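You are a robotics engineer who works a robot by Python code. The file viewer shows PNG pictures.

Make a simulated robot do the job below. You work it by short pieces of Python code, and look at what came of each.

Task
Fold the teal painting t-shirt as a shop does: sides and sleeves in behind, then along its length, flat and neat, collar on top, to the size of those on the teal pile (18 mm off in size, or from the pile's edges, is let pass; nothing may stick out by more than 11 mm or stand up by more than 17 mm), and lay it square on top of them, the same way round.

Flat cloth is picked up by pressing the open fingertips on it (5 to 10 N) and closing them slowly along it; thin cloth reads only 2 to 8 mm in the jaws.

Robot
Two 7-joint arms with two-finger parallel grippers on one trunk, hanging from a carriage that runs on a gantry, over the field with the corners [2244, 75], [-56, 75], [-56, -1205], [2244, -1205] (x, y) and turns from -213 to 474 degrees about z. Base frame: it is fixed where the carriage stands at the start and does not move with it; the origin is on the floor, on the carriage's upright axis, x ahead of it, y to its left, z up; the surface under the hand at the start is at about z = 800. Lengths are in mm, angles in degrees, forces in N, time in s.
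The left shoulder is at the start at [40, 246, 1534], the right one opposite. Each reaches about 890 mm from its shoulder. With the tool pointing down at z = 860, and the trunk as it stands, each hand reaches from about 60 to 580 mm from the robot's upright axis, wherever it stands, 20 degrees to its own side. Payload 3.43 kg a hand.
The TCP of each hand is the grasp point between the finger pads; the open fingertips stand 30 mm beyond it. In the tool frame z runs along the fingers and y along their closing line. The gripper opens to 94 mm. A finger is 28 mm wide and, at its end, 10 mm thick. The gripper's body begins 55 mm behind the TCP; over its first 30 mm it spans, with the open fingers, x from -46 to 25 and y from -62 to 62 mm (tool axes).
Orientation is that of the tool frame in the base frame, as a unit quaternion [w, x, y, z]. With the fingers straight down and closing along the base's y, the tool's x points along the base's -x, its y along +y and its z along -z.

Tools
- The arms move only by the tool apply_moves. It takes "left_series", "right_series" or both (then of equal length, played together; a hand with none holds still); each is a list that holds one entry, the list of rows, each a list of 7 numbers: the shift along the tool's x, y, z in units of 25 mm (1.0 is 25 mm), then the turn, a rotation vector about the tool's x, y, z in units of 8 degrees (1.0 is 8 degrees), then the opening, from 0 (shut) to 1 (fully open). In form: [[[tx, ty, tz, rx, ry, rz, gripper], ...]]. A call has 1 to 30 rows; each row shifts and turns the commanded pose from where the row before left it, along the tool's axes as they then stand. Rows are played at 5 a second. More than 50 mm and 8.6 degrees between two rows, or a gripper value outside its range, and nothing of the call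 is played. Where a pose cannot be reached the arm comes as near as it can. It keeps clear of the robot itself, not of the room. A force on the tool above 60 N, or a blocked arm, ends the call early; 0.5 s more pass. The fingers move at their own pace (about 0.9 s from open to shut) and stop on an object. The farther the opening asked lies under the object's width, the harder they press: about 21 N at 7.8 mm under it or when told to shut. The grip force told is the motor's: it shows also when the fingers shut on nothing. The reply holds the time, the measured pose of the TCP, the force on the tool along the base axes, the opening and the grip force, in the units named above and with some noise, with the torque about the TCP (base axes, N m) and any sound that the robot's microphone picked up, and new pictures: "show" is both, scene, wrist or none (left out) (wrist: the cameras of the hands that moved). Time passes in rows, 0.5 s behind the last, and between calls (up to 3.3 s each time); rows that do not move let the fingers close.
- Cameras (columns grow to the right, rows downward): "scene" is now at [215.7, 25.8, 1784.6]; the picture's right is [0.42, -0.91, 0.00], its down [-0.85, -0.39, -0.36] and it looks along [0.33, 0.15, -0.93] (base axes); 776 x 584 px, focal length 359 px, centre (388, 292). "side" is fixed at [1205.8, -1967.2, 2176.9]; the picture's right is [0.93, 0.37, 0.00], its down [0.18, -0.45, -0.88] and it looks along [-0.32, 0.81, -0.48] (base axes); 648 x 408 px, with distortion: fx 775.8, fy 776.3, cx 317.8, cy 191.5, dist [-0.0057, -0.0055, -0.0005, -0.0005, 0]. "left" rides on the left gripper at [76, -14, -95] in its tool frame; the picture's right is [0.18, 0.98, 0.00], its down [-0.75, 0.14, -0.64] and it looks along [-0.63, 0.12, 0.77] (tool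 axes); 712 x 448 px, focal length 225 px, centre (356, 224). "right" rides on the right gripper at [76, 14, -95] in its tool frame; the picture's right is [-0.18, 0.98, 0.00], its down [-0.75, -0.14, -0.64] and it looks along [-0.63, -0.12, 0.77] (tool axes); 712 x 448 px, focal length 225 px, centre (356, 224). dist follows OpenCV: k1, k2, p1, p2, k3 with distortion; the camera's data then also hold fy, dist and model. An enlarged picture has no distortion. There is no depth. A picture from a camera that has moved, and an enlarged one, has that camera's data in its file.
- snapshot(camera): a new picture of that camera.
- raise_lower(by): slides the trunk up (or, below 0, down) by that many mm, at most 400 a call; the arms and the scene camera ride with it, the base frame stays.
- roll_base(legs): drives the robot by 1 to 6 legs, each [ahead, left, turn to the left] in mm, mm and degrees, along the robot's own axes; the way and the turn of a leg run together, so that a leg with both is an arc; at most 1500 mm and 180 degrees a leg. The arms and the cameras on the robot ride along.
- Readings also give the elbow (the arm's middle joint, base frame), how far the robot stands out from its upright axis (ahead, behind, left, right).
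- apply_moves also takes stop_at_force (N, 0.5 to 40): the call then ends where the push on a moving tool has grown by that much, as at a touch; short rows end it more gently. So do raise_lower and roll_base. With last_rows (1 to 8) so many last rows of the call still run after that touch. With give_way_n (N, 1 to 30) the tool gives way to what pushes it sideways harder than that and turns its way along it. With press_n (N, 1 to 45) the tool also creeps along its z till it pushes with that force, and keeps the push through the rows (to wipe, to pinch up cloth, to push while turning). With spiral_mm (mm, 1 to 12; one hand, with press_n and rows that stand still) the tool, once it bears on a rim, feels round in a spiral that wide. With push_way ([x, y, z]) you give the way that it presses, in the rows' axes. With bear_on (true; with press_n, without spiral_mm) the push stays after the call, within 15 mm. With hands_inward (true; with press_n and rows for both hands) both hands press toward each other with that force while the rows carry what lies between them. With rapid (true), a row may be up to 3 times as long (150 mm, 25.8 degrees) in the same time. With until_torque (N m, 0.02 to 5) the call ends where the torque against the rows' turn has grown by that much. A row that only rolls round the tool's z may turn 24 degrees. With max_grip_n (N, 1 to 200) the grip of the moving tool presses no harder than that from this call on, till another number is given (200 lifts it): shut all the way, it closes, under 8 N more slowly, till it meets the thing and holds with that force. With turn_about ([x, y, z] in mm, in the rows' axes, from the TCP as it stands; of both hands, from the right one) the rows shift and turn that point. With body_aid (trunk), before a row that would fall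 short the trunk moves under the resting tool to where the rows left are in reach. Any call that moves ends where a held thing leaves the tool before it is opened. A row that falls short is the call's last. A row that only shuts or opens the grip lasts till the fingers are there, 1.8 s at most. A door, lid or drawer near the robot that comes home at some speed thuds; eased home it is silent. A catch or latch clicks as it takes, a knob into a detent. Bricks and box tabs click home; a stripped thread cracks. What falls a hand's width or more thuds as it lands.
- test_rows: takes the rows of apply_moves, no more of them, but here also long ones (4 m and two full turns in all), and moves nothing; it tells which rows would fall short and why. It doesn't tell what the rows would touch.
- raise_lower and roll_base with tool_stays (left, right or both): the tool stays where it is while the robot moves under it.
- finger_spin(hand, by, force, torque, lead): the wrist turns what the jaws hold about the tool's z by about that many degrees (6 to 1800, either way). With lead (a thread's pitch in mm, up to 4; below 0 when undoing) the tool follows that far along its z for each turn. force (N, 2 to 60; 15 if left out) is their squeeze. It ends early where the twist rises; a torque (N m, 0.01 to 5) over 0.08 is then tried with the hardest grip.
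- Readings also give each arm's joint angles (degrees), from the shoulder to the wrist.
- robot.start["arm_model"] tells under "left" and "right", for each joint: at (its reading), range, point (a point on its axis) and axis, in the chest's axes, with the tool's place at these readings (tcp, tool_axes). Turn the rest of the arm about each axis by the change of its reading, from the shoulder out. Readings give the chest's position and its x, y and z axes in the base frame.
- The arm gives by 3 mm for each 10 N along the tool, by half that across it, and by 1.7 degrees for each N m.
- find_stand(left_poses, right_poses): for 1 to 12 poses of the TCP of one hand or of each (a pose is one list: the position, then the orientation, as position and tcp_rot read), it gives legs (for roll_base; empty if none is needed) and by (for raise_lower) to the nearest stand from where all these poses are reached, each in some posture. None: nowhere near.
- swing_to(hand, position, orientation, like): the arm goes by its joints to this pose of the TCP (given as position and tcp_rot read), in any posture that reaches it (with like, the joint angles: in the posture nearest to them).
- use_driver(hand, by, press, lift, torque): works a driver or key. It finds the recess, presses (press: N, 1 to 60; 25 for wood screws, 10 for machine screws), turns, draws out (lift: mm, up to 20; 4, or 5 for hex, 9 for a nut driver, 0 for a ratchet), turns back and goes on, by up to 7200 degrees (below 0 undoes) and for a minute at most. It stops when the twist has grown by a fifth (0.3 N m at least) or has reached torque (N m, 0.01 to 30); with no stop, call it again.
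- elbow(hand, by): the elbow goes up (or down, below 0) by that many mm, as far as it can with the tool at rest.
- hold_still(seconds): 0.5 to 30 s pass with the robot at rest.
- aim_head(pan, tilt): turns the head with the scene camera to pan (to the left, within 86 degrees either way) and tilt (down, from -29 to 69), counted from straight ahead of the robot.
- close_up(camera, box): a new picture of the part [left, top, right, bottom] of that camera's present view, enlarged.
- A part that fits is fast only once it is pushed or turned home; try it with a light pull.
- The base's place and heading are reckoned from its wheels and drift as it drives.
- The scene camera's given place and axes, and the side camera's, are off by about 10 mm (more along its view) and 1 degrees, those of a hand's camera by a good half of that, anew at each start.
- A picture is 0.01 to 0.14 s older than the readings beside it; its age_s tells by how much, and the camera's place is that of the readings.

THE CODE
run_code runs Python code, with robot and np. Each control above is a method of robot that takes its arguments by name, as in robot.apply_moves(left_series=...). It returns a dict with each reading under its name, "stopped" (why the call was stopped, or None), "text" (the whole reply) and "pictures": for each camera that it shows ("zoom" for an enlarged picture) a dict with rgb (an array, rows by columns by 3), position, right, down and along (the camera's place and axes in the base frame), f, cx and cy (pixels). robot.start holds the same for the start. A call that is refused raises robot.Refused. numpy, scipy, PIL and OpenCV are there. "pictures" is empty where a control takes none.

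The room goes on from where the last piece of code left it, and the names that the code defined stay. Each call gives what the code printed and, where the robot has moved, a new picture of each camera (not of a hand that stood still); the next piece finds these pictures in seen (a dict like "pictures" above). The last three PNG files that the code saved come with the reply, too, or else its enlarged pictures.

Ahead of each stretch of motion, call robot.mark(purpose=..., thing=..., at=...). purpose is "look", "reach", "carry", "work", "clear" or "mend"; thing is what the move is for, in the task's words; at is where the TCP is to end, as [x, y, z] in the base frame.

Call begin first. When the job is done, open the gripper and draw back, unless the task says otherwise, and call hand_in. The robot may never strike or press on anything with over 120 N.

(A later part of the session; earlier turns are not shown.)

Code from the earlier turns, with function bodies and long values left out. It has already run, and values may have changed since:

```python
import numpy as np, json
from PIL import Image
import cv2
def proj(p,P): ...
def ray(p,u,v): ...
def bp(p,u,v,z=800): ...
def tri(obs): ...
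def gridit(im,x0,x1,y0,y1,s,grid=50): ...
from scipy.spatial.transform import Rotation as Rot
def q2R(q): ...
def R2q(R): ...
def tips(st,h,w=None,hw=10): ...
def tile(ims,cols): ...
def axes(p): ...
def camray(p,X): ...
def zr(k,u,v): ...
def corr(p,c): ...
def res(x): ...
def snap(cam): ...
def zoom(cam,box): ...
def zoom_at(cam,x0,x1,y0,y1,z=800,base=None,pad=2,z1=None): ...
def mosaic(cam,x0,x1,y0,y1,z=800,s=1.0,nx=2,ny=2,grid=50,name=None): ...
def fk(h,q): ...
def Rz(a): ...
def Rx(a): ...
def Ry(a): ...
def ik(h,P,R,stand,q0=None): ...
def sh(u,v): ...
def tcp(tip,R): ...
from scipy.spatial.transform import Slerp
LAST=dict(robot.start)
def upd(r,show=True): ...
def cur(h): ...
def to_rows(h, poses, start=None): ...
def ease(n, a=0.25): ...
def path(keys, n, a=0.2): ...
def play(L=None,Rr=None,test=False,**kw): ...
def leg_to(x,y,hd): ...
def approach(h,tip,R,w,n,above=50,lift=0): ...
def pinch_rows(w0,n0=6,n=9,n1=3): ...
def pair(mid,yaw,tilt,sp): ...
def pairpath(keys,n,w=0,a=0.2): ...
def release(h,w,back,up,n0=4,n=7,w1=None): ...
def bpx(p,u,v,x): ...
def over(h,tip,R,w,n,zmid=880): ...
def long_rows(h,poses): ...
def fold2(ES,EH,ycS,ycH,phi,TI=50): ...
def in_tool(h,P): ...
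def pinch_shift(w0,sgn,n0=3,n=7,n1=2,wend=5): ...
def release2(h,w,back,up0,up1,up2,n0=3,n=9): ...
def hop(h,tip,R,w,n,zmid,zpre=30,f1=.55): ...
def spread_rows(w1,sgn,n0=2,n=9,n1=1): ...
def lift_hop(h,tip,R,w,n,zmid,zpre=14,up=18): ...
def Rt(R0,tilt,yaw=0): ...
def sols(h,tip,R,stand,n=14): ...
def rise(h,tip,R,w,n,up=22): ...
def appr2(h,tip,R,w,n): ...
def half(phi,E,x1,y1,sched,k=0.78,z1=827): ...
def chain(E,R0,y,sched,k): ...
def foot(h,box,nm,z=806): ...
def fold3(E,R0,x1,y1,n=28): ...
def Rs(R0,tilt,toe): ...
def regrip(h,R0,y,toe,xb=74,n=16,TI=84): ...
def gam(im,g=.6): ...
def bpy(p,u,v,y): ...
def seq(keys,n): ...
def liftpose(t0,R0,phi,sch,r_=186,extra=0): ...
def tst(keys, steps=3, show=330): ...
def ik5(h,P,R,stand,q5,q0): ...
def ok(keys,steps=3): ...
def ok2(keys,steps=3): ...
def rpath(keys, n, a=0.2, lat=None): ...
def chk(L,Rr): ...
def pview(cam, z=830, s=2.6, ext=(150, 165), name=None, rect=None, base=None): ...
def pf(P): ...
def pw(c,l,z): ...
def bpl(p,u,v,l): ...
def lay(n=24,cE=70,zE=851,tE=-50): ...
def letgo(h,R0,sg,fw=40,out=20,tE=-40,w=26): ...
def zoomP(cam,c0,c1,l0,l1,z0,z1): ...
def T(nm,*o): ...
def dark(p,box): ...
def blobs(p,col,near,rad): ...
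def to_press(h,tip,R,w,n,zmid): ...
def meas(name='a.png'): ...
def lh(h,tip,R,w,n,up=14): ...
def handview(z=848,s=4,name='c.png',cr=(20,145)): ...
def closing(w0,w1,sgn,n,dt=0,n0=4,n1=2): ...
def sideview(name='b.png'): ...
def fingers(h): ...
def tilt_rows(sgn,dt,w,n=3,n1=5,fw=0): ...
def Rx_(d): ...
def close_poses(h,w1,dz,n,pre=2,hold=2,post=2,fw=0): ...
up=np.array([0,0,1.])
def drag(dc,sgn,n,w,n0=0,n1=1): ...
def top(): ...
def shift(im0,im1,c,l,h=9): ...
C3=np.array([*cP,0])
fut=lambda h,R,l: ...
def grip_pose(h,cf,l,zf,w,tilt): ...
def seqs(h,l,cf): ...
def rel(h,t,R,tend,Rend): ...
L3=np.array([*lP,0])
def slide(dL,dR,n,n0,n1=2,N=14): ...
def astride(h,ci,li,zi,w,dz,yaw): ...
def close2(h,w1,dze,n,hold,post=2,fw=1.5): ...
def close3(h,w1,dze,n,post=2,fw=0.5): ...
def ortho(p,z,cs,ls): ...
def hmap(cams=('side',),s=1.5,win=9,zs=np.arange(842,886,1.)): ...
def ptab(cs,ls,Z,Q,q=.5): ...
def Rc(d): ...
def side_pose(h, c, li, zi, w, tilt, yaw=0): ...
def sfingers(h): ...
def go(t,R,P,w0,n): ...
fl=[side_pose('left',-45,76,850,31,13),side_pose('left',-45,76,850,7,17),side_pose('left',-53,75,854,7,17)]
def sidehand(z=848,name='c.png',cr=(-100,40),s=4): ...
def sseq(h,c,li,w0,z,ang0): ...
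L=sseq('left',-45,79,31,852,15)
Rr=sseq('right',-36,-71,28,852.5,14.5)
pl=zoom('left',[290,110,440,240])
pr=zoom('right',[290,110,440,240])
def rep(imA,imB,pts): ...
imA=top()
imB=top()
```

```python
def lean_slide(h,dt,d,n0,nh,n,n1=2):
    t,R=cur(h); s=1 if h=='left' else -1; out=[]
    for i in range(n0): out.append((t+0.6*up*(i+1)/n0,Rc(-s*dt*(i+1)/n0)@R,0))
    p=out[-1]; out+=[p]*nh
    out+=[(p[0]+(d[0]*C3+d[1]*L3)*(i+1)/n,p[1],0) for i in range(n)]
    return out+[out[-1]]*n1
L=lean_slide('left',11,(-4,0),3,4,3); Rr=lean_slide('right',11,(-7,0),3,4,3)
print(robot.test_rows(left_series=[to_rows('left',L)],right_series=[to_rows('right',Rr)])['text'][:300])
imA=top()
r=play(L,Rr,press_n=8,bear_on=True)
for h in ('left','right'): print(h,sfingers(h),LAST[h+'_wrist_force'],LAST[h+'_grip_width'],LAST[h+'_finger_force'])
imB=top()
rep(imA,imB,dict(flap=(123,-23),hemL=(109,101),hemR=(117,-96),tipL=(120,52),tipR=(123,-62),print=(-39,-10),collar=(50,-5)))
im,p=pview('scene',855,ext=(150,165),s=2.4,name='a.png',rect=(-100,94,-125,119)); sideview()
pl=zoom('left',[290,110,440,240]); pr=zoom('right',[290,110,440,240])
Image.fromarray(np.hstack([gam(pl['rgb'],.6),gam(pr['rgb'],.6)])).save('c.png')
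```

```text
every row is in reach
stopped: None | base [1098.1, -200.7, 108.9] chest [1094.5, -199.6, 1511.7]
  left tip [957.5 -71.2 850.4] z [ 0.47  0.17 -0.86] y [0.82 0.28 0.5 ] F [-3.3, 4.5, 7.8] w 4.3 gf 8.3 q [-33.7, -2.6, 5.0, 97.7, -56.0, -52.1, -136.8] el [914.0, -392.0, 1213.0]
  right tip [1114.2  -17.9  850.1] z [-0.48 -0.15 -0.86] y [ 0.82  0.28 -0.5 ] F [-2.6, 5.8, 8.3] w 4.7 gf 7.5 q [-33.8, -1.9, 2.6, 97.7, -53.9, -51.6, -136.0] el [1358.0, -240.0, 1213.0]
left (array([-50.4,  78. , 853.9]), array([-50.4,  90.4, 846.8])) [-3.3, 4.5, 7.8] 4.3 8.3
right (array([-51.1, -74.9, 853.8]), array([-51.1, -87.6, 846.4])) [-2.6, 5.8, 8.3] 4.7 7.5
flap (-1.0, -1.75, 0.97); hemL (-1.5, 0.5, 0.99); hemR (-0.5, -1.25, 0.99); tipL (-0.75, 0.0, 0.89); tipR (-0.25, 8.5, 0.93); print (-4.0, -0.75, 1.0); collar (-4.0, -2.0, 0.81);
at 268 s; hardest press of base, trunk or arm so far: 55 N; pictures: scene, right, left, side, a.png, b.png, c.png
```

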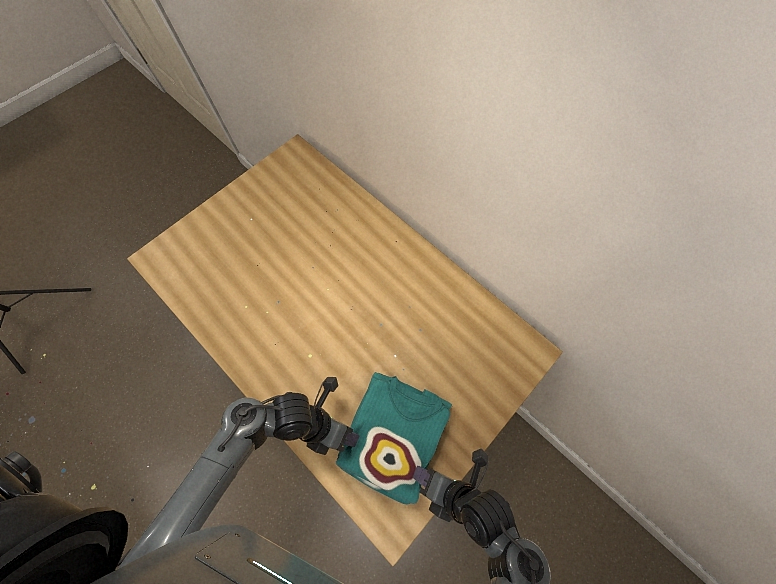

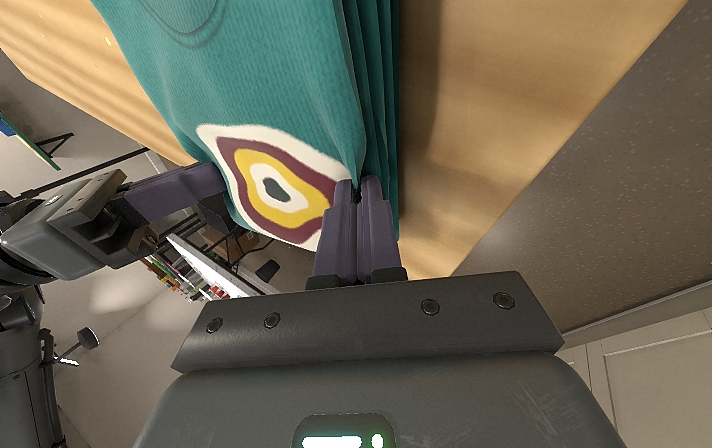

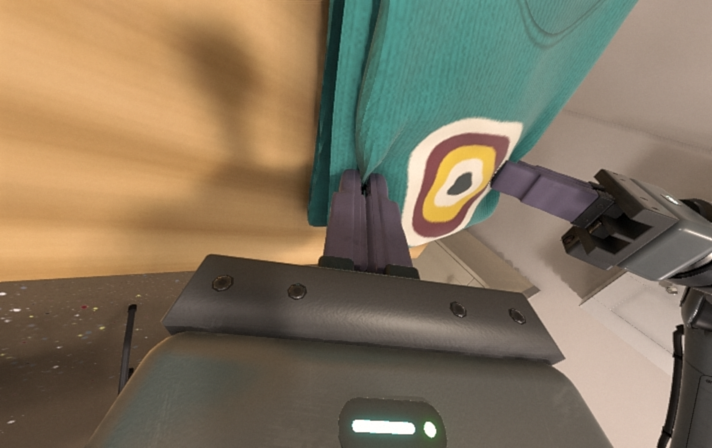

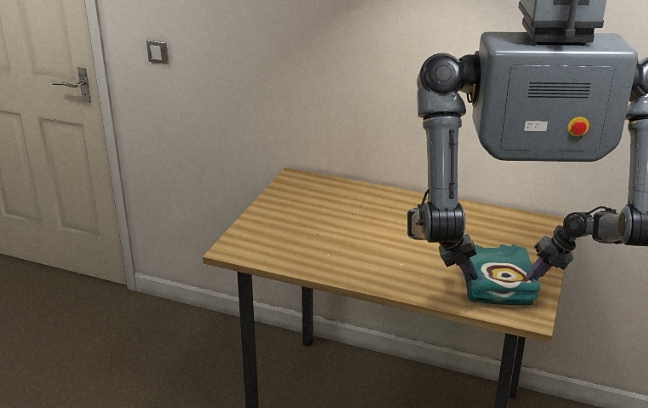

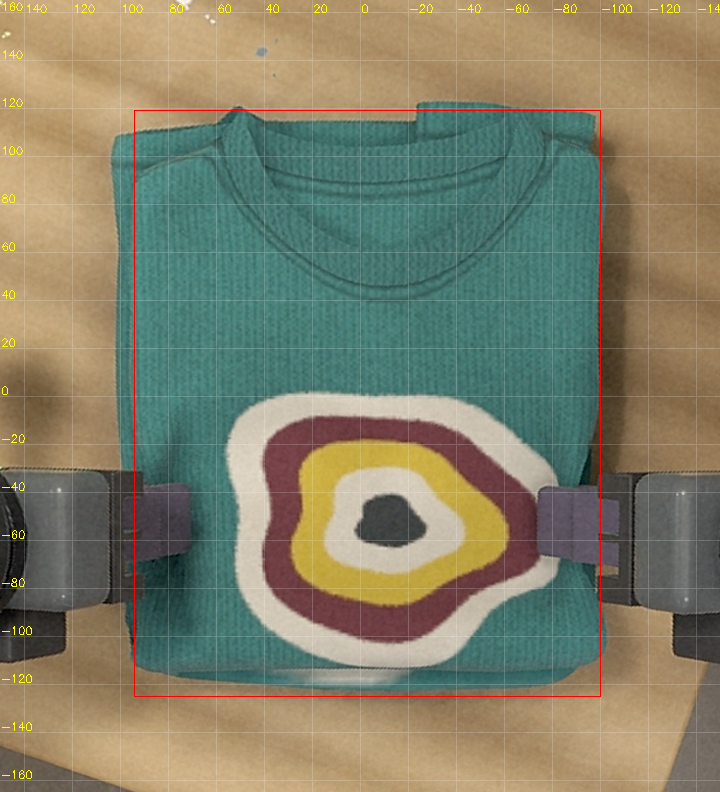

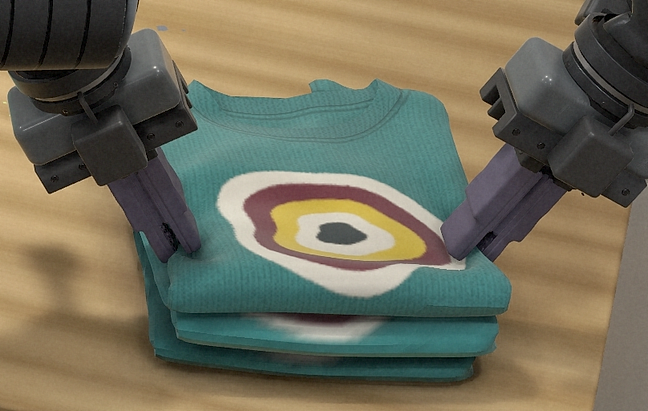

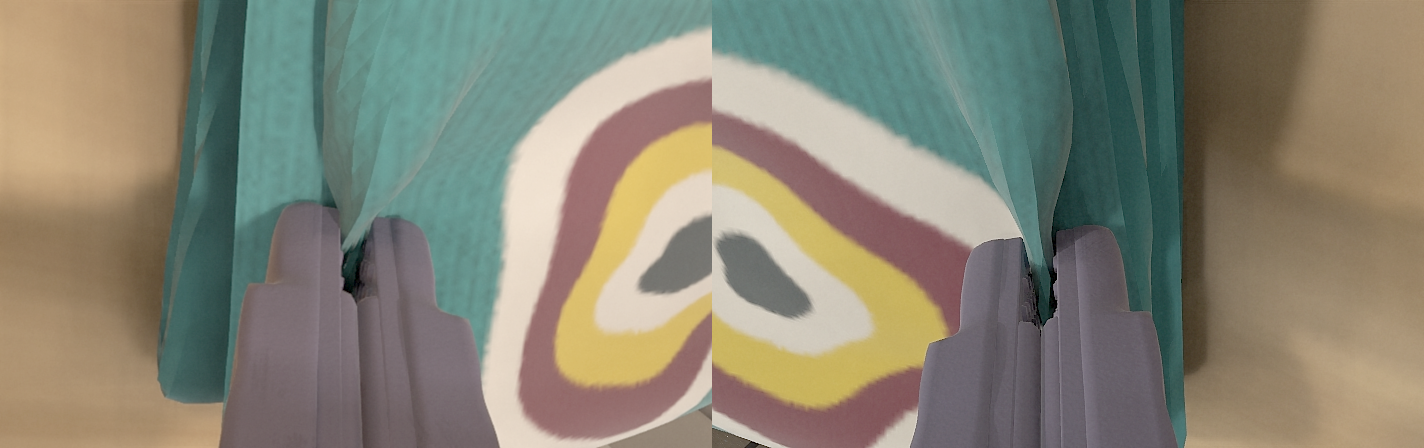

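```python
def rel2(h,cend,lend):
    t,R=cur(h); s=1 if h=='left' else -1; o=2*C3+3.5*up
    Rn=side_pose(h,0,0,0,0,8)[1]; S=Slerp([0,1],Rot.from_matrix([R,Rn])); out_=s*L3
    a=t+o; b=a+9*out_+1*up; e=pw(cend,lend,893)+o
    return [(a,R,0),(a+3*out_,R,10),(a+6.5*out_+.5*up,R,17),(b,R,23),(b,R,23)]+path([(0,b,R,23),(0.45,b+26*up+2*out_,S(.3).as_matrix(),23),(1,e,Rn,12)],9)
L=rel2('left',-90,80); Rr=rel2('right',-88,-84)
print(robot.test_rows(left_series=[to_rows('left',L)],right_series=[to_rows('right',Rr)])['text'][:300])
robot.mark(purpose='clear',thing='teal painting t-shirt',at=[float(x) for x in tcp(*L[-1][:2])])
r=play(L,Rr)
for h in ('left','right'): print(h,sfingers(h),LAST[h+'_wrist_force'],LAST[h+'_grip_width'])
im,p=pview('scene',855,ext=(150,165),s=2.4,name='a.png',rect=(-100,94,-125,119))
pd=zoomP('side',-130,130,-115,115,815,885); Image.fromarray(gam(pd['rgb'],.65)).resize((pd['rgb'].shape[1]*2,pd['rgb'].shape[0]*2),Image.BICUBIC).save('b.png')
ptab(*hmap(('side',)),q=.4)
```

```text
every row is in reach
stopped: None | base [1098.1, -200.7, 108.9] chest [1094.9, -200.5, 1511.6]
  left tip [ 976.4 -109.9  893.1] z [ 0.14  0.04 -0.99] y [0.94 0.32 0.14] F [-1.5, 1.4, -0.1] w 12.7 gf 0.1 q [-34.6, 20.5, -36.3, 114.7, -1.8, -70.7, -138.2] el [806.0, -430.0, 1231.0]
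  right tip [1130.6  -54.5  893.8] z [-0.13 -0.05 -0.99] y [ 0.93  0.33 -0.14] F [-0.4, 0.6, 0.5] w 12.7 gf 0.1 q [-33.9, 20.8, -37.3, 114.6, -0.8, -70.9, -138.3] el [1464.0, -200.0, 1229.0]
left (array([-93.2,  67.7, 894.7]), array([-93.2,  90.2, 891.5])) [-1.5, 1.4, -0.1] 12.7
right (array([-91. , -73.6, 895.3]), array([-90.9, -96.1, 892.2])) [-0.4, 0.6, 0.5] 12.7
c\l   90   75   60   45   30   15    0  -15  -30  -45  -60  -75  -90
 115  844    .    .    .    .    .    .    .    .    .    .    .  850
 100    .    .    .    .    .    .    .    .    .    .    .    .    .
  85    .    .    .    .    .    .    .    .  856  856    .    .    .
  70    .    .    .    .    .    .    .    .    .  861  862    .    .
  55    .    .    .    .    .    .    .    .    .  861  861    .    .
  40    .    .    .    .    .    .    .    .    .  861    .    .    .
  25    .    .    .    .    .    .    .    .    .    .    .    .    .
  10    .    .    .    .  860  861  863  866  866  864  862    .    .
  -5    .    .    .    .  860  860  863  865  865  863  861  860    .
 -20    .    .    .    .  860  860  860  863  863  862  861  860    .
 -35    .    .    .    .  859  860  861  861  862  862  860  860    .
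 -50    .    .    .  860  859  860  861  861  862  861  859  858    .
 -65    .    .  863  864  864  862  861  862  863  863  862    .    .
 -80    .    .    .  865    .    .    .  863  864  864  863  861    .
 -95    .    .    .  869  869  869  868  868  869    .    .    .    .
-110    .    .    .  869  869  869  868  868  870  870    .    .    .
-125    .    .    .    .    .    .  857  857  848  848    .    .    .
at 272 s; hardest press of base, trunk or arm so far: 55 N; pictures: scene, right, left, side, a.png, b.png
```

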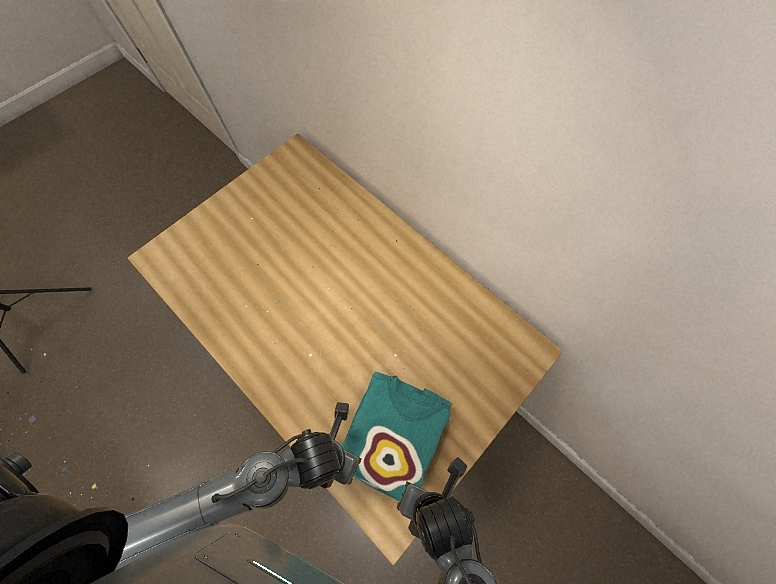

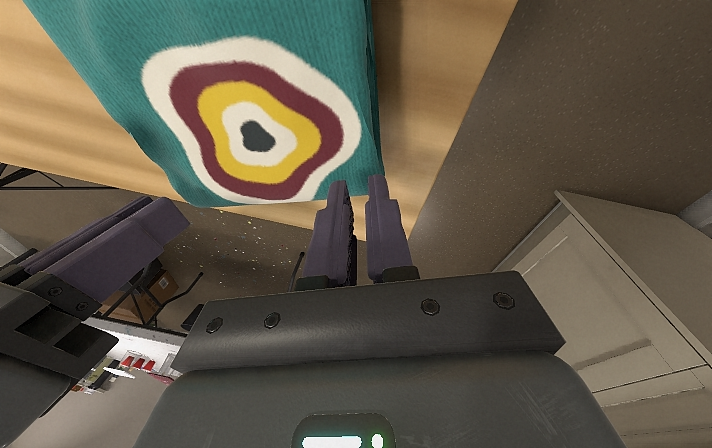

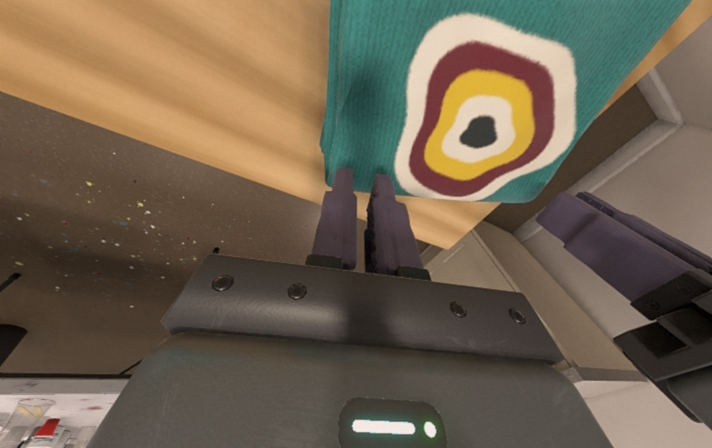

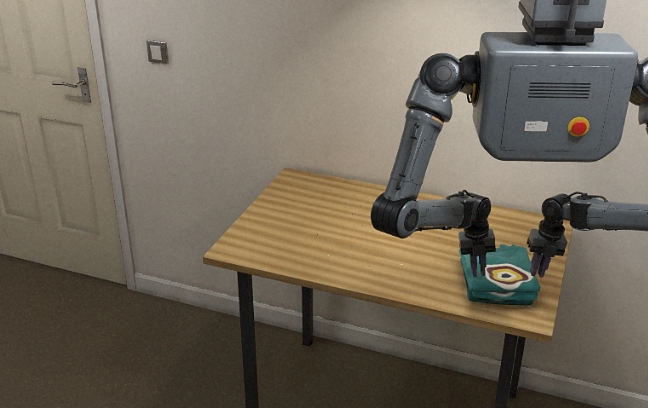

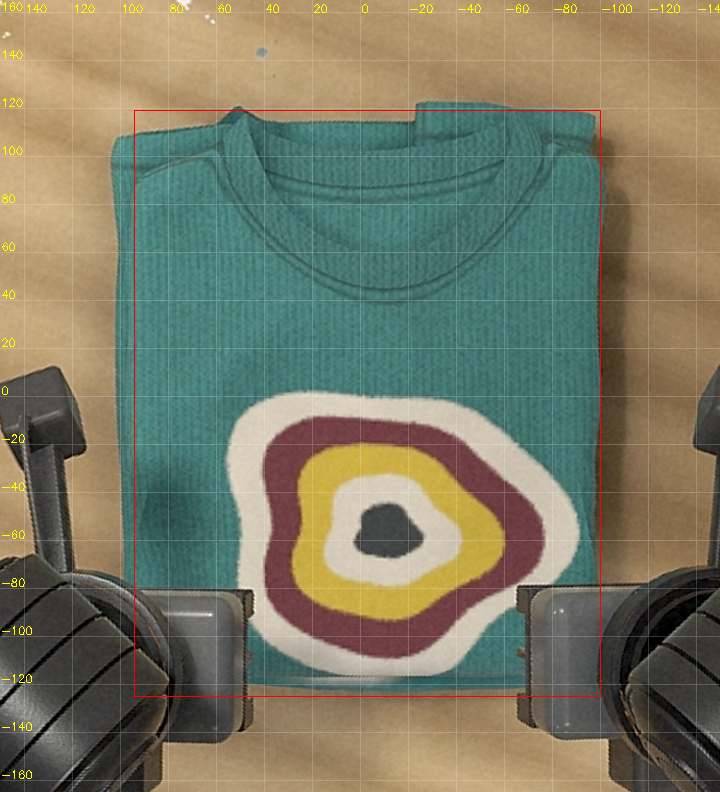

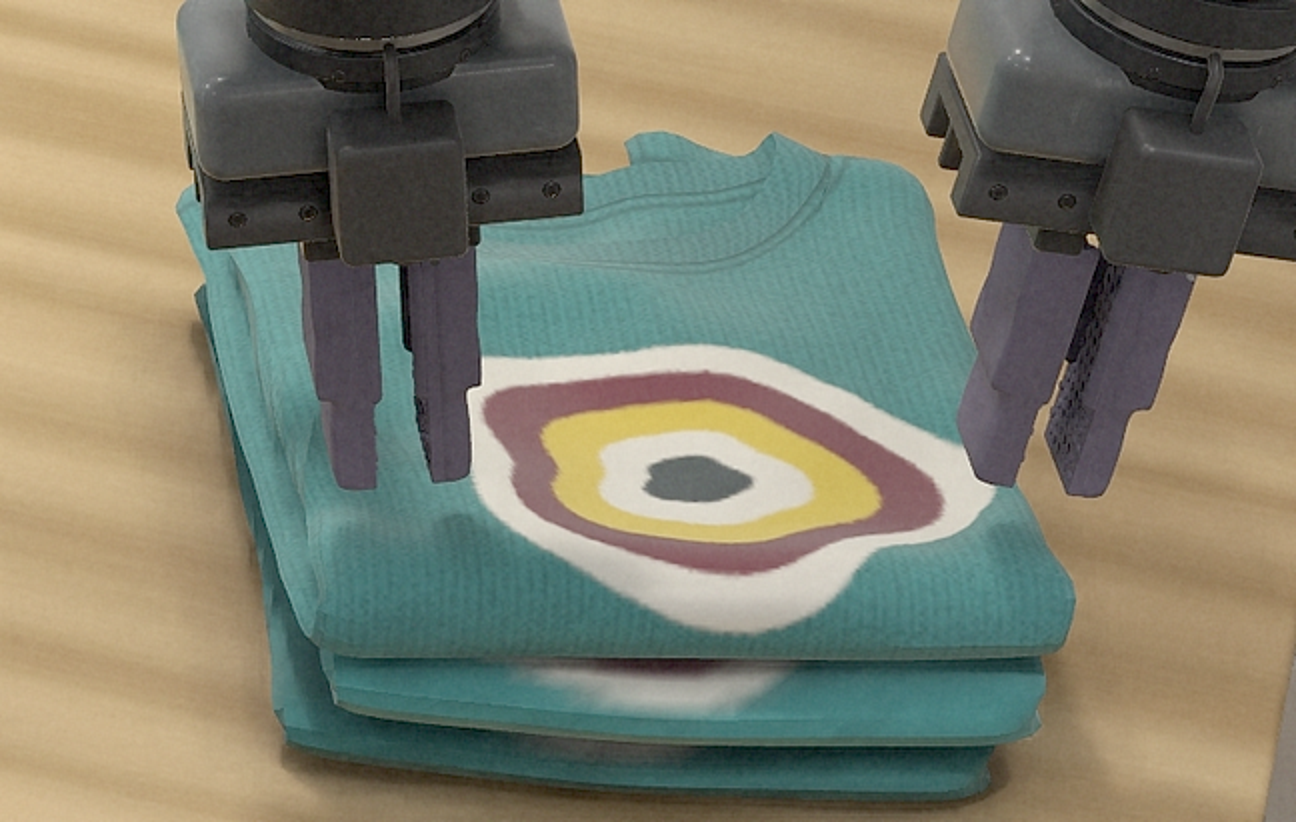

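```python
def strip(cam,z,c0,c1,l0,l1,s=7):
    p=zoomP(cam,c0,c1,l0,l1,z,z); ls=np.arange(l1,l0,-1/s); cs=np.arange(c1,c0,-1/s)
    im=ortho(p,z,cs,ls); g=im[...,1]; lo,hi=np.percentile(g[(im[...,1]>im[...,0]*1.3)],[0.5,99.5]); im=np.clip((im-lo*.7)/(hi*1.1-lo*.7),0,1)*255; im=im.astype(np.uint8).copy()
    for l in range(-130,131,10):
        if l0<l<l1: cv2.line(im,(int((l1-l)*s),0),(int((l1-l)*s),25),(255,0,0),1); cv2.line(im,(int((l1-l)*s),im.shape[0]-25),(int((l1-l)*s),im.shape[0]),(255,0,0),1); cv2.putText(im,str(l),(int((l1-l)*s)+2,12),0,.4,(255,0,0),1)
    for k in range(-130,131,10):
        if c0<k<c1: cv2.putText(im,str(k),(1,int((c1-k)*s)+4),0,.4,(255,0,0),1)
    return im
Image.fromarray(np.hstack([strip('scene',850,20,130,55,118),strip('scene',850,-85,25,55,118),strip('scene',850,20,130,-118,-55)])).save('a.png')
Image.fromarray(np.hstack([strip('left',852,-125,10,70,125,5),strip('right',852,-125,10,-125,-70,5)])).save('c.png')
print(pf(snap('left')['position']),pf(snap('right')['position']),pf(snap('scene')['position']))
```

```text
[ -17.8  111.9 1013.3] [ -11.5 -113.5 1013.9] [  -2.2   22.  1746.8]
at 272 s; hardest press of base, trunk or arm so far: 55 N; pictures: a.png, c.png
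```

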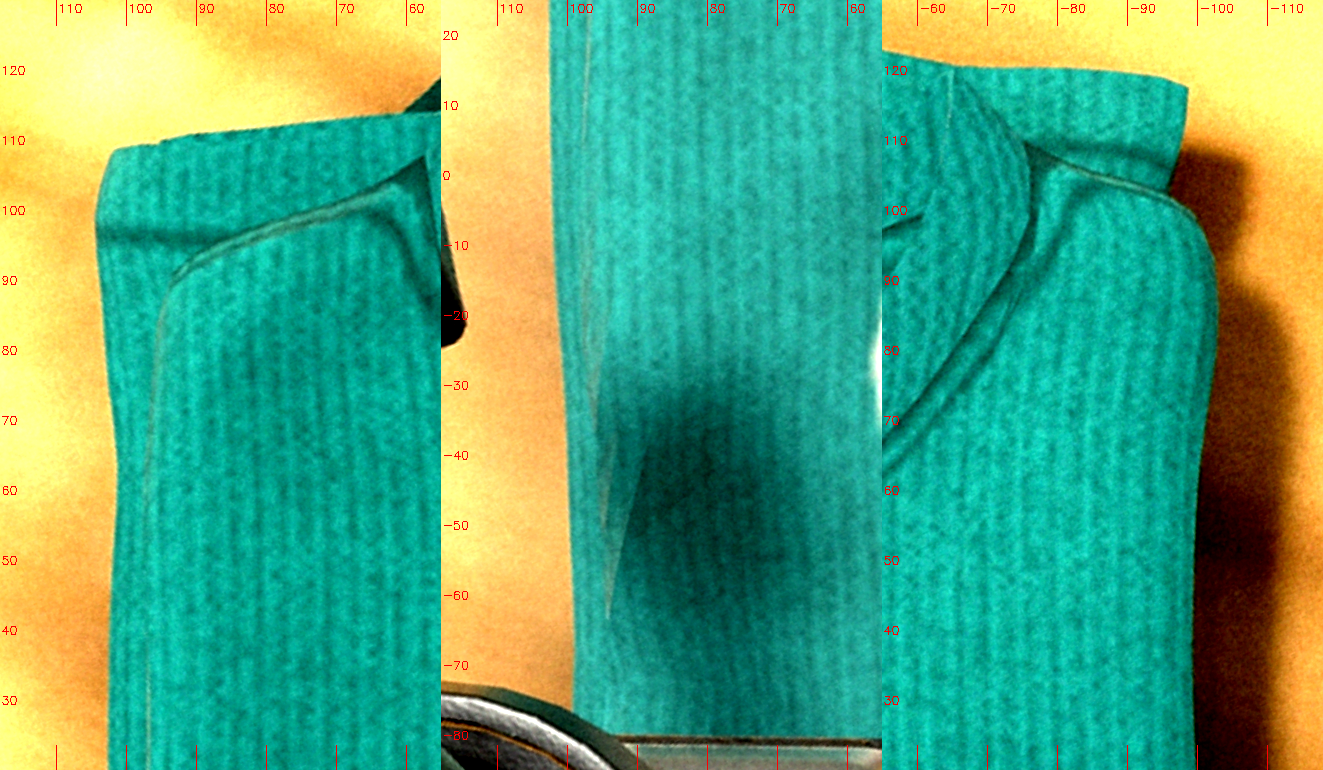

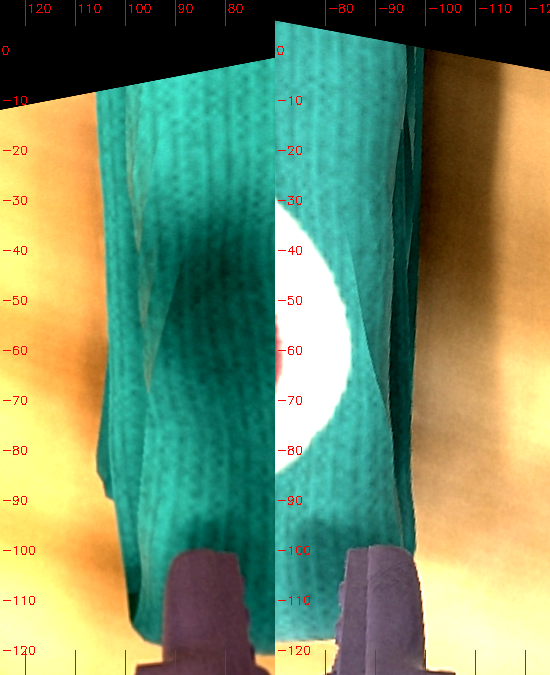

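```python
for li,w,tl_ in ((43,36,2),(46,34,3),(50,30,4),(56,24,4)):
    PL=side_pose('left',-101,li+2,853,w,tl_); PR=side_pose('right',-101,-li,853,w,tl_)
    print(li,w,tl_,pf(PL[0]).round(0),pf(PR[0]).round(0),chk([(PL[0]+25*up,PL[1],w),PL],[(PR[0]+25*up,PR[1],w),PR]))
print(LAST['left_elbow'],LAST['right_elbow'])
```

```text
43 36 2 [-101.   68.  852.] [-101.  -66.  852.] ok
46 34 3 [-101.   70.  852.] [-101.  -68.  852.] ok
50 30 4 [-101.   72.  852.] [-101.  -70.  852.] ok
56 24 4 [-101.   75.  852.] [-101.  -73.  852.] ok
[806.0, -430.0, 1231.0] [1464.0, -200.0, 1229.0]
at 272 s; hardest press of base, trunk or arm so far: 55 N; pictures: scene, side
```

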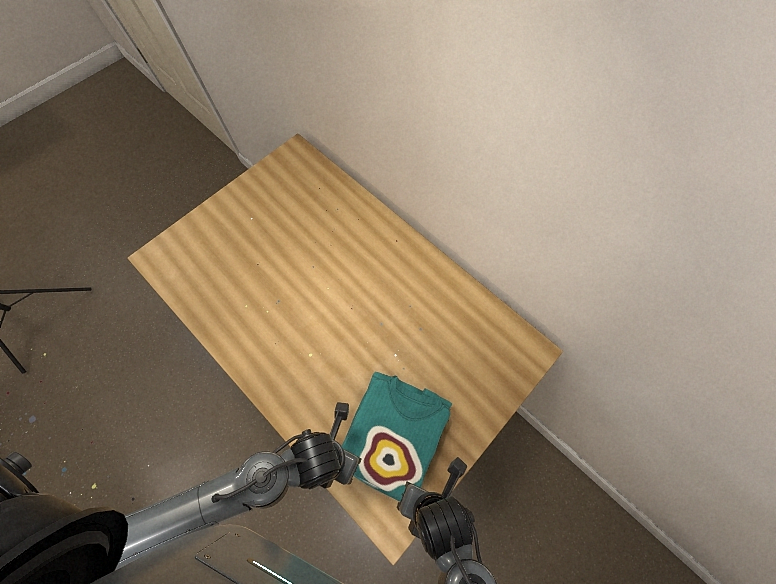

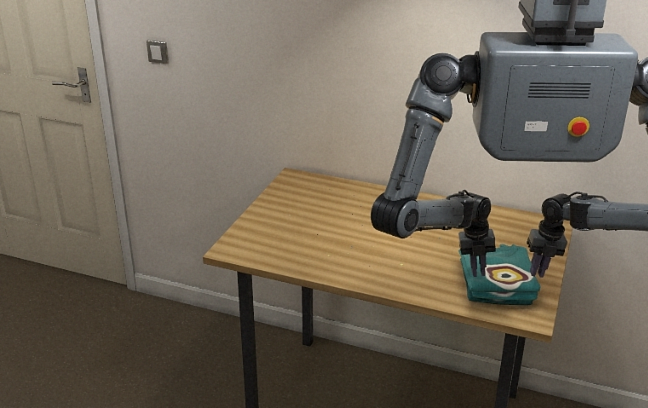

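```python
t0,R0=cur('left'); t1,R1=cur('right')
PL=side_pose('left',-102,52,854,30,4); PR=side_pose('right',-102,-50,854,30,4)
L=path([(0,t0,R0,12.7),(0.5,PL[0]+23*up-2*C3,PL[1],30),(1,*PL)],8); Rr=path([(0,t1,R1,12.7),(0.5,PR[0]+23*up-2*C3,PR[1],30),(1,*PR)],8)
print(robot.test_rows(left_series=[to_rows('left',L)],right_series=[to_rows('right',Rr)])['text'][:200])
robot.mark(purpose='work',thing='teal painting t-shirt',at=[float(x) for x in tcp(PL[0],PL[1])])
imA=top()
r=play(L,Rr)
if r['stopped'] is None:
    r=upd(robot.apply_moves(left_series=[[[0,0,0,0,0,0,30/94]]*8],right_series=[[[0,0,0,0,0,0,30/94]]*8],press_n=12))
    for h in ('left','right'): print(h,sfingers(h),LAST[h+'_wrist_force'])
    t0,R0=cur('left'); t1,R1=cur('right')
    EL=side_pose('left',-112,95,935,60,10); ER=side_pose('right',-112,-95,935,60,10)
    L=path([(0,t0,R0,30),(0.4,t0+32*up,R0,30),(1,*EL)],9); Rr=path([(0,t1,R1,30),(0.4,t1+32*up,R1,30),(1,*ER)],9)
    ok=robot.test_rows(left_series=[to_rows('left',L)],right_series=[to_rows('right',Rr)])['text'][:200]; print(ok)
    if 'every row' in ok:
        robot.mark(purpose='clear',thing='teal painting t-shirt',at=[float(x) for x in tcp(EL[0],EL[1])])
        r=play(L,Rr)
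imB=top()
rep(imA,imB,dict(flap=(121,-24),hemL=(107,101),print=(-48,-11),collar=(45,-8)))
im,p=pview('scene',855,ext=(150,165),s=2.4,name='a.png',rect=(-100,94,-125,119))
pd=zoomP('side',-130,130,-115,115,815,885); Image.fromarray(gam(pd['rgb'],.65)).resize((pd['rgb'].shape[1]*2,pd['rgb'].shape[0]*2),Image.BICUBIC).save('b.png')
ptab(*hmap(('side',)),q=.4)
```

```text
every row is in reach
stopped: None | base [1098.1, -200.7, 108.9] chest [1094.8, -200.4, 1511.7]
  left tip [ 985.2 -115.7  853.9] z [ 0.07  0.02 -1.  ] y [0.94 0.33 0.07] F [0.6, -0.8, 4.7] w 29.4 gf 0.1 q [-26.0, 23.5, -49.3, 106.0, 8.6, -68.6, -134.9] el [782.0, -395.0, 1215.0]
  right tip [1119.3  -70.   852.4] z [-0.07 -0.03 -1.  ] y [ 0.94  0.33 -0.07] F [-0.4, -1.2, 3.5] w 30.1 gf 0.1 q [-24.4, 22.8, -51.4, 104.9, 9.3, -69.1, -134.4] el [1455.0, -156.0, 1211.0]
stopped: None | base [1098.1, -200.7, 108.9] chest [1094.8, -200.5, 1511.7]
  left tip [ 985.6 -115.4  849.2] z [ 0.07  0.02 -1.  ] y [0.94 0.33 0.07] F [-2.7, -2.2, 13.4] w 29.8 gf 0.8 q [-25.7, 23.1, -49.4, 105.0, 8.4, -68.1, -134.7] el [783.0, -393.0, 1214.0]
  right tip [1118.9  -70.   850.1] z [-0.06 -0.03 -1.  ] y [ 0.94  0.33 -0.07] F [2.4, -0.2, 11.2] w 30.4 gf 0.2 q [-24.1, 22.6, -51.7, 104.4, 9.5, -68.9, -134.2] el [1454.0, -155.0, 1210.0]
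left (array([-101.2,   52.2,  850.6]), array([-101.4,   91.9,  847.8])) [-2.7, -2.2, 13.4]
right (array([-101.9,  -48.7,  851.4]), array([-101.8,  -89. ,  848.7])) [2.4, -0.2, 11.2]
every row is in reach
stopped: None | base [1098.1, -200.7, 108.9] chest [1094.9, -200.4, 1511.6]
  left tip [ 934.9 -144.1  926.6] z [ 0.16  0.06 -0.99] y [0.93 0.32 0.17] F [-0.4, 1.1, -0.3] w 60.5 gf 0.1 q [-48.2, 19.1, -19.7, 124.4, -16.1, -68.0, -138.0] el [826.0, -485.0, 1274.0]
  right tip [1179.7  -59.9  925.6] z [-0.17 -0.06 -0.98] y [ 0.93  0.32 -0.18] F [-0.9, 0.2, 1.3] w 61.1 gf 0.1 q [-47.1, 19.4, -21.1, 123.9, -16.1, -68.4, -136.4] el [1482.0, -255.0, 1270.0]
flap (0.25, 0.0, 0.99); hemL (0.0, 0.0, 0.99); print (0.0, -0.25, 1.0); collar (0.25, 0.25, 0.91); 
c\l   90   75   60   45   30   15    0  -15  -30  -45  -60  -75  -90
 115    .  879  879    .    .  846  845  845    .    .    .    .  850
 100    .    .    .    .    .    .  845    .    .    .    .    .    .
  85    .    .    .    .    .    .    .    .  856  856    .    .    .
  70    .    .    .    .    .    .    .    .    .  861  862    .    .
  55    .    .    .    .    .    .    .    .    .  861  861    .    .
  40    .    .    .    .    .    .    .    .    .  861    .    .    .
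  25    .    .    .    .  860    .    .    .    .    .    .    .    .
  10    .    .    .  862  860  860  863  866  866  864  862    .    .
  -5    .    .    .  863  860  860  863  865  865  863  861  860    .
 -20    .    .    .  863  860  860  860  863  863  862  861  860    .
 -35    .    .  860  859  858  859  860  861  862  862  860  859  861
 -50    .    .  861  859  857  860  861  861  862  861  859  858  861
 -65    .    .  860  860  862  860  861  862  863  862  861  861    .
 -80    .    .  862  864  864  864  861  863  864  863  862  863  864
 -95    .    .  864  865  865  865  865  865  866  865  863  863  855
-110    .    .    .  865  864  865  865  865  867  866  866    .    .
-125    .    .    .  850  848  848  849    .    .  848  848  847    .
at 278 s; hardest press of base, trunk or arm so far: 55 N; pictures: scene, right, left, side, a.png, b.png
```

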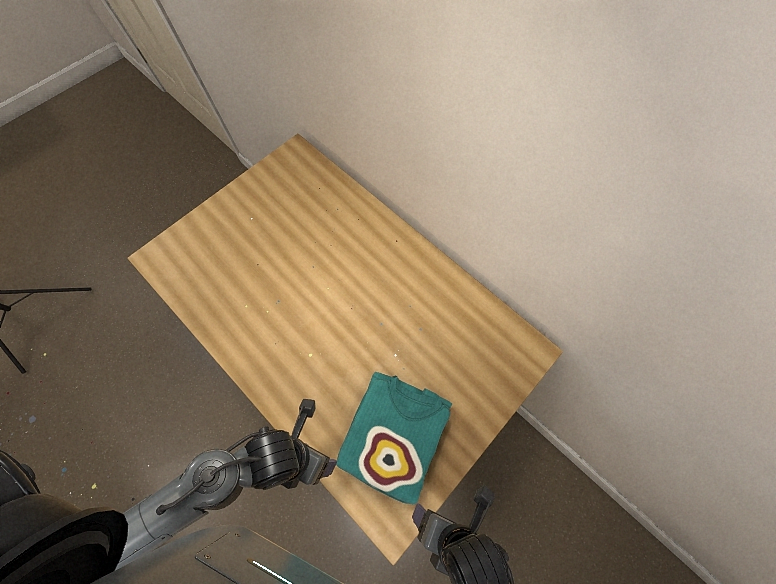

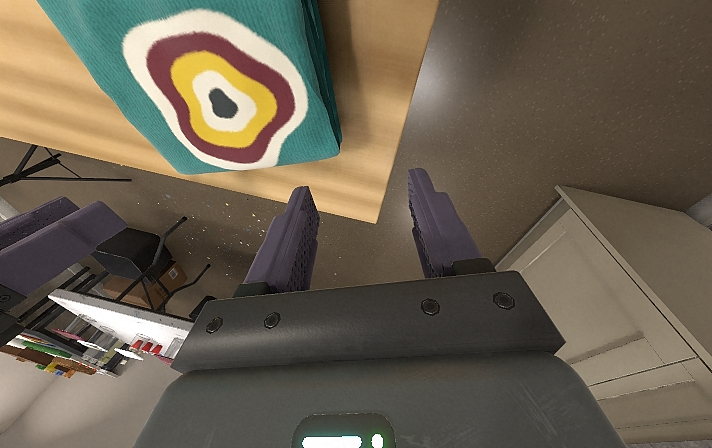

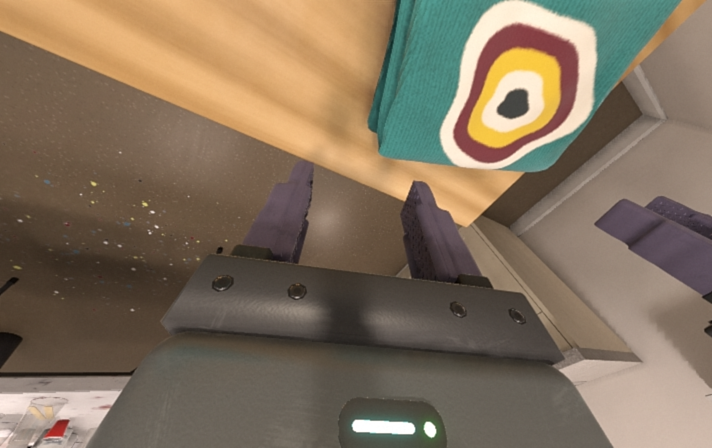

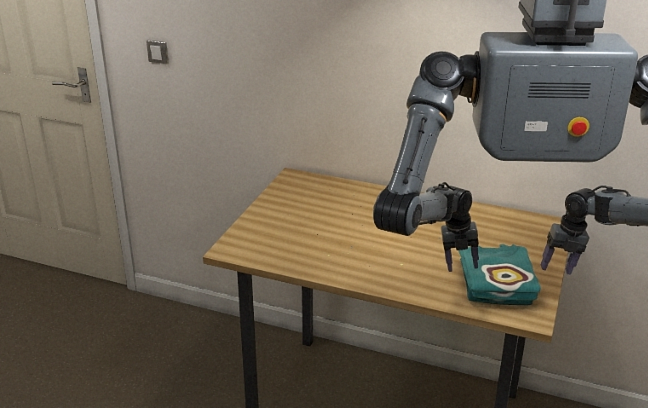

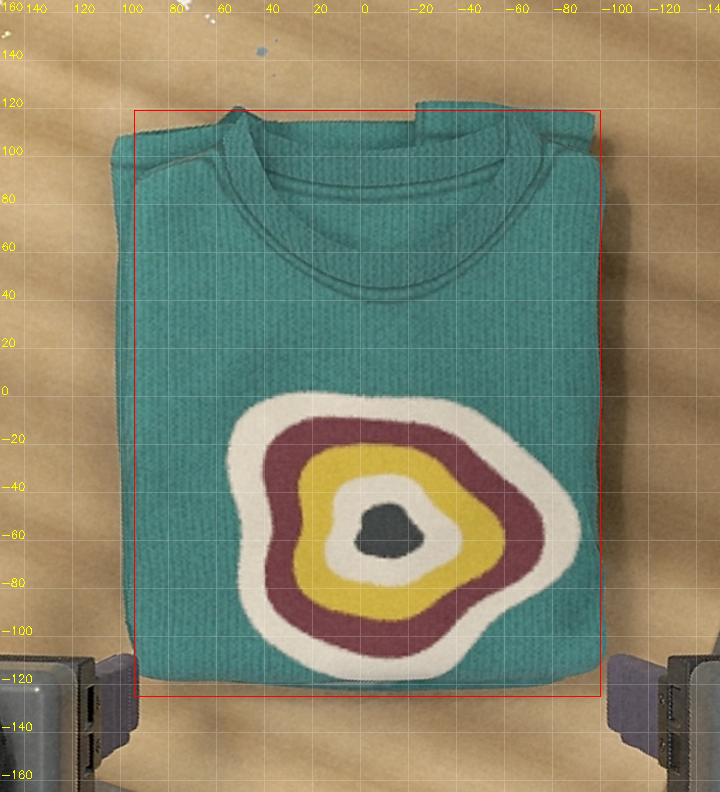

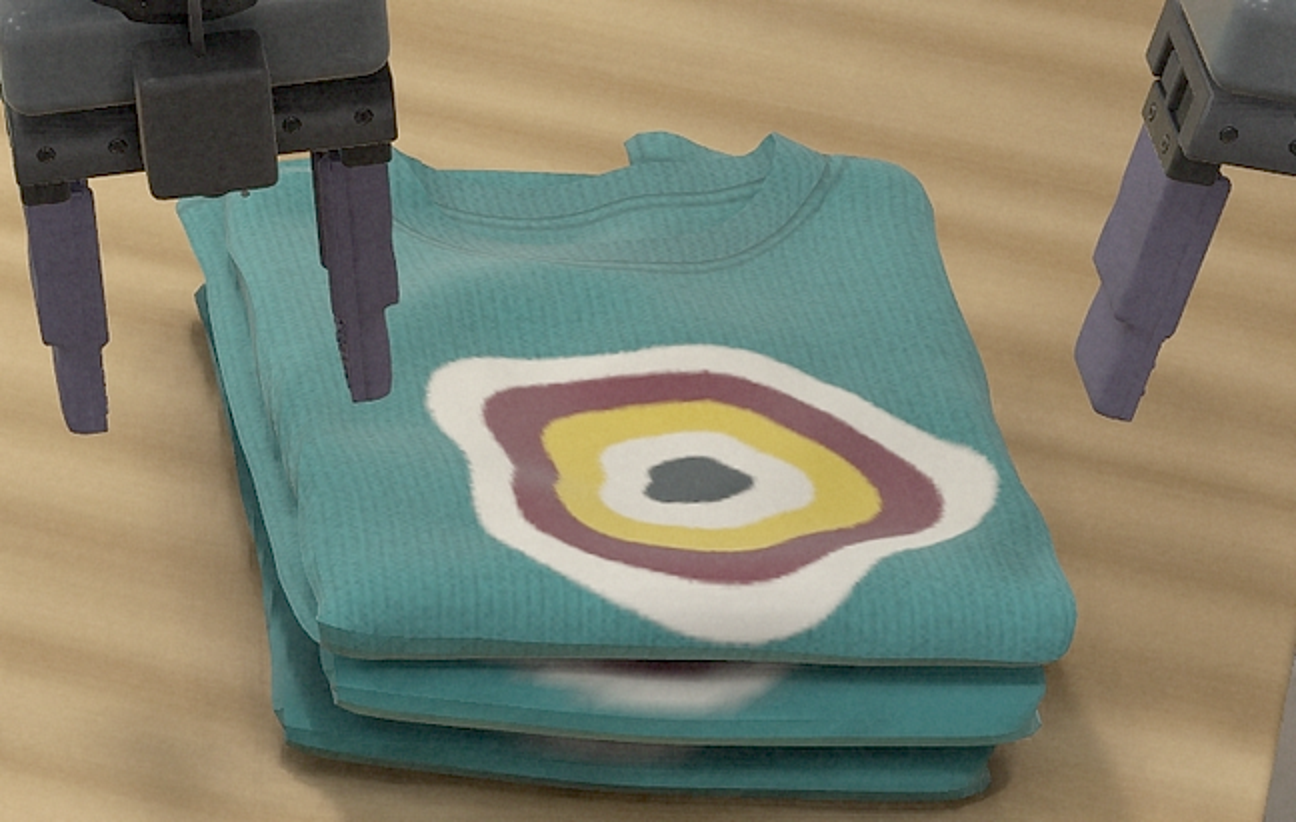

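```python
t0,R0=cur('left'); t1,R1=cur('right')
e0=t0+45*L3+40*up+15*C3; e1=t1-45*L3+40*up+15*C3
L=path([(0,t0,R0,60),(1,e0,R0,94)],6); Rr=path([(0,t1,R1,60),(1,e1,R1,94)],6)
ok=robot.test_rows(left_series=[to_rows('left',L)],right_series=[to_rows('right',Rr)])['text'][:300]; print(ok)
if 'every row' in ok:
    robot.mark(purpose='clear',thing='teal painting t-shirt',at=[float(x) for x in tcp(e0,R0)])
    r=play(L,Rr)
im,p=pview('scene',855,ext=(150,165),s=2.4,name='a.png',rect=(-100,94,-125,119))
pd=zoomP('side',-130,130,-115,115,815,885); Image.fromarray(gam(pd['rgb'],.65)).resize((pd['rgb'].shape[1]*2,pd['rgb'].shape[0]*2),Image.BICUBIC).save('b.png')
```

```text
every row is in reach
stopped: None | base [1098.1, -200.7, 108.9] chest [1094.8, -200.4, 1511.4]
  left tip [ 887.  -144.7  966.5] z [ 0.16  0.06 -0.99] y [0.93 0.31 0.17] F [-0.3, -0.7, -1.1] w 91.5 gf 0.0 q [-50.3, -10.0, 12.1, 130.8, -59.5, -75.3, -137.4] el [976.0, -450.0, 1274.0]
  right tip [1217.   -31.1  965.5] z [-0.17 -0.05 -0.98] y [ 0.93  0.32 -0.18] F [-1.1, 0.8, 0.7] w 93.9 gf 0.0 q [-51.5, -8.0, 8.8, 130.9, -53.1, -74.9, -139.6] el [1354.0, -327.0, 1278.0]
at 280 s; hardest press of base, trunk or arm so far: 55 N; pictures: scene, right, left, side, a.png, b.png
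```

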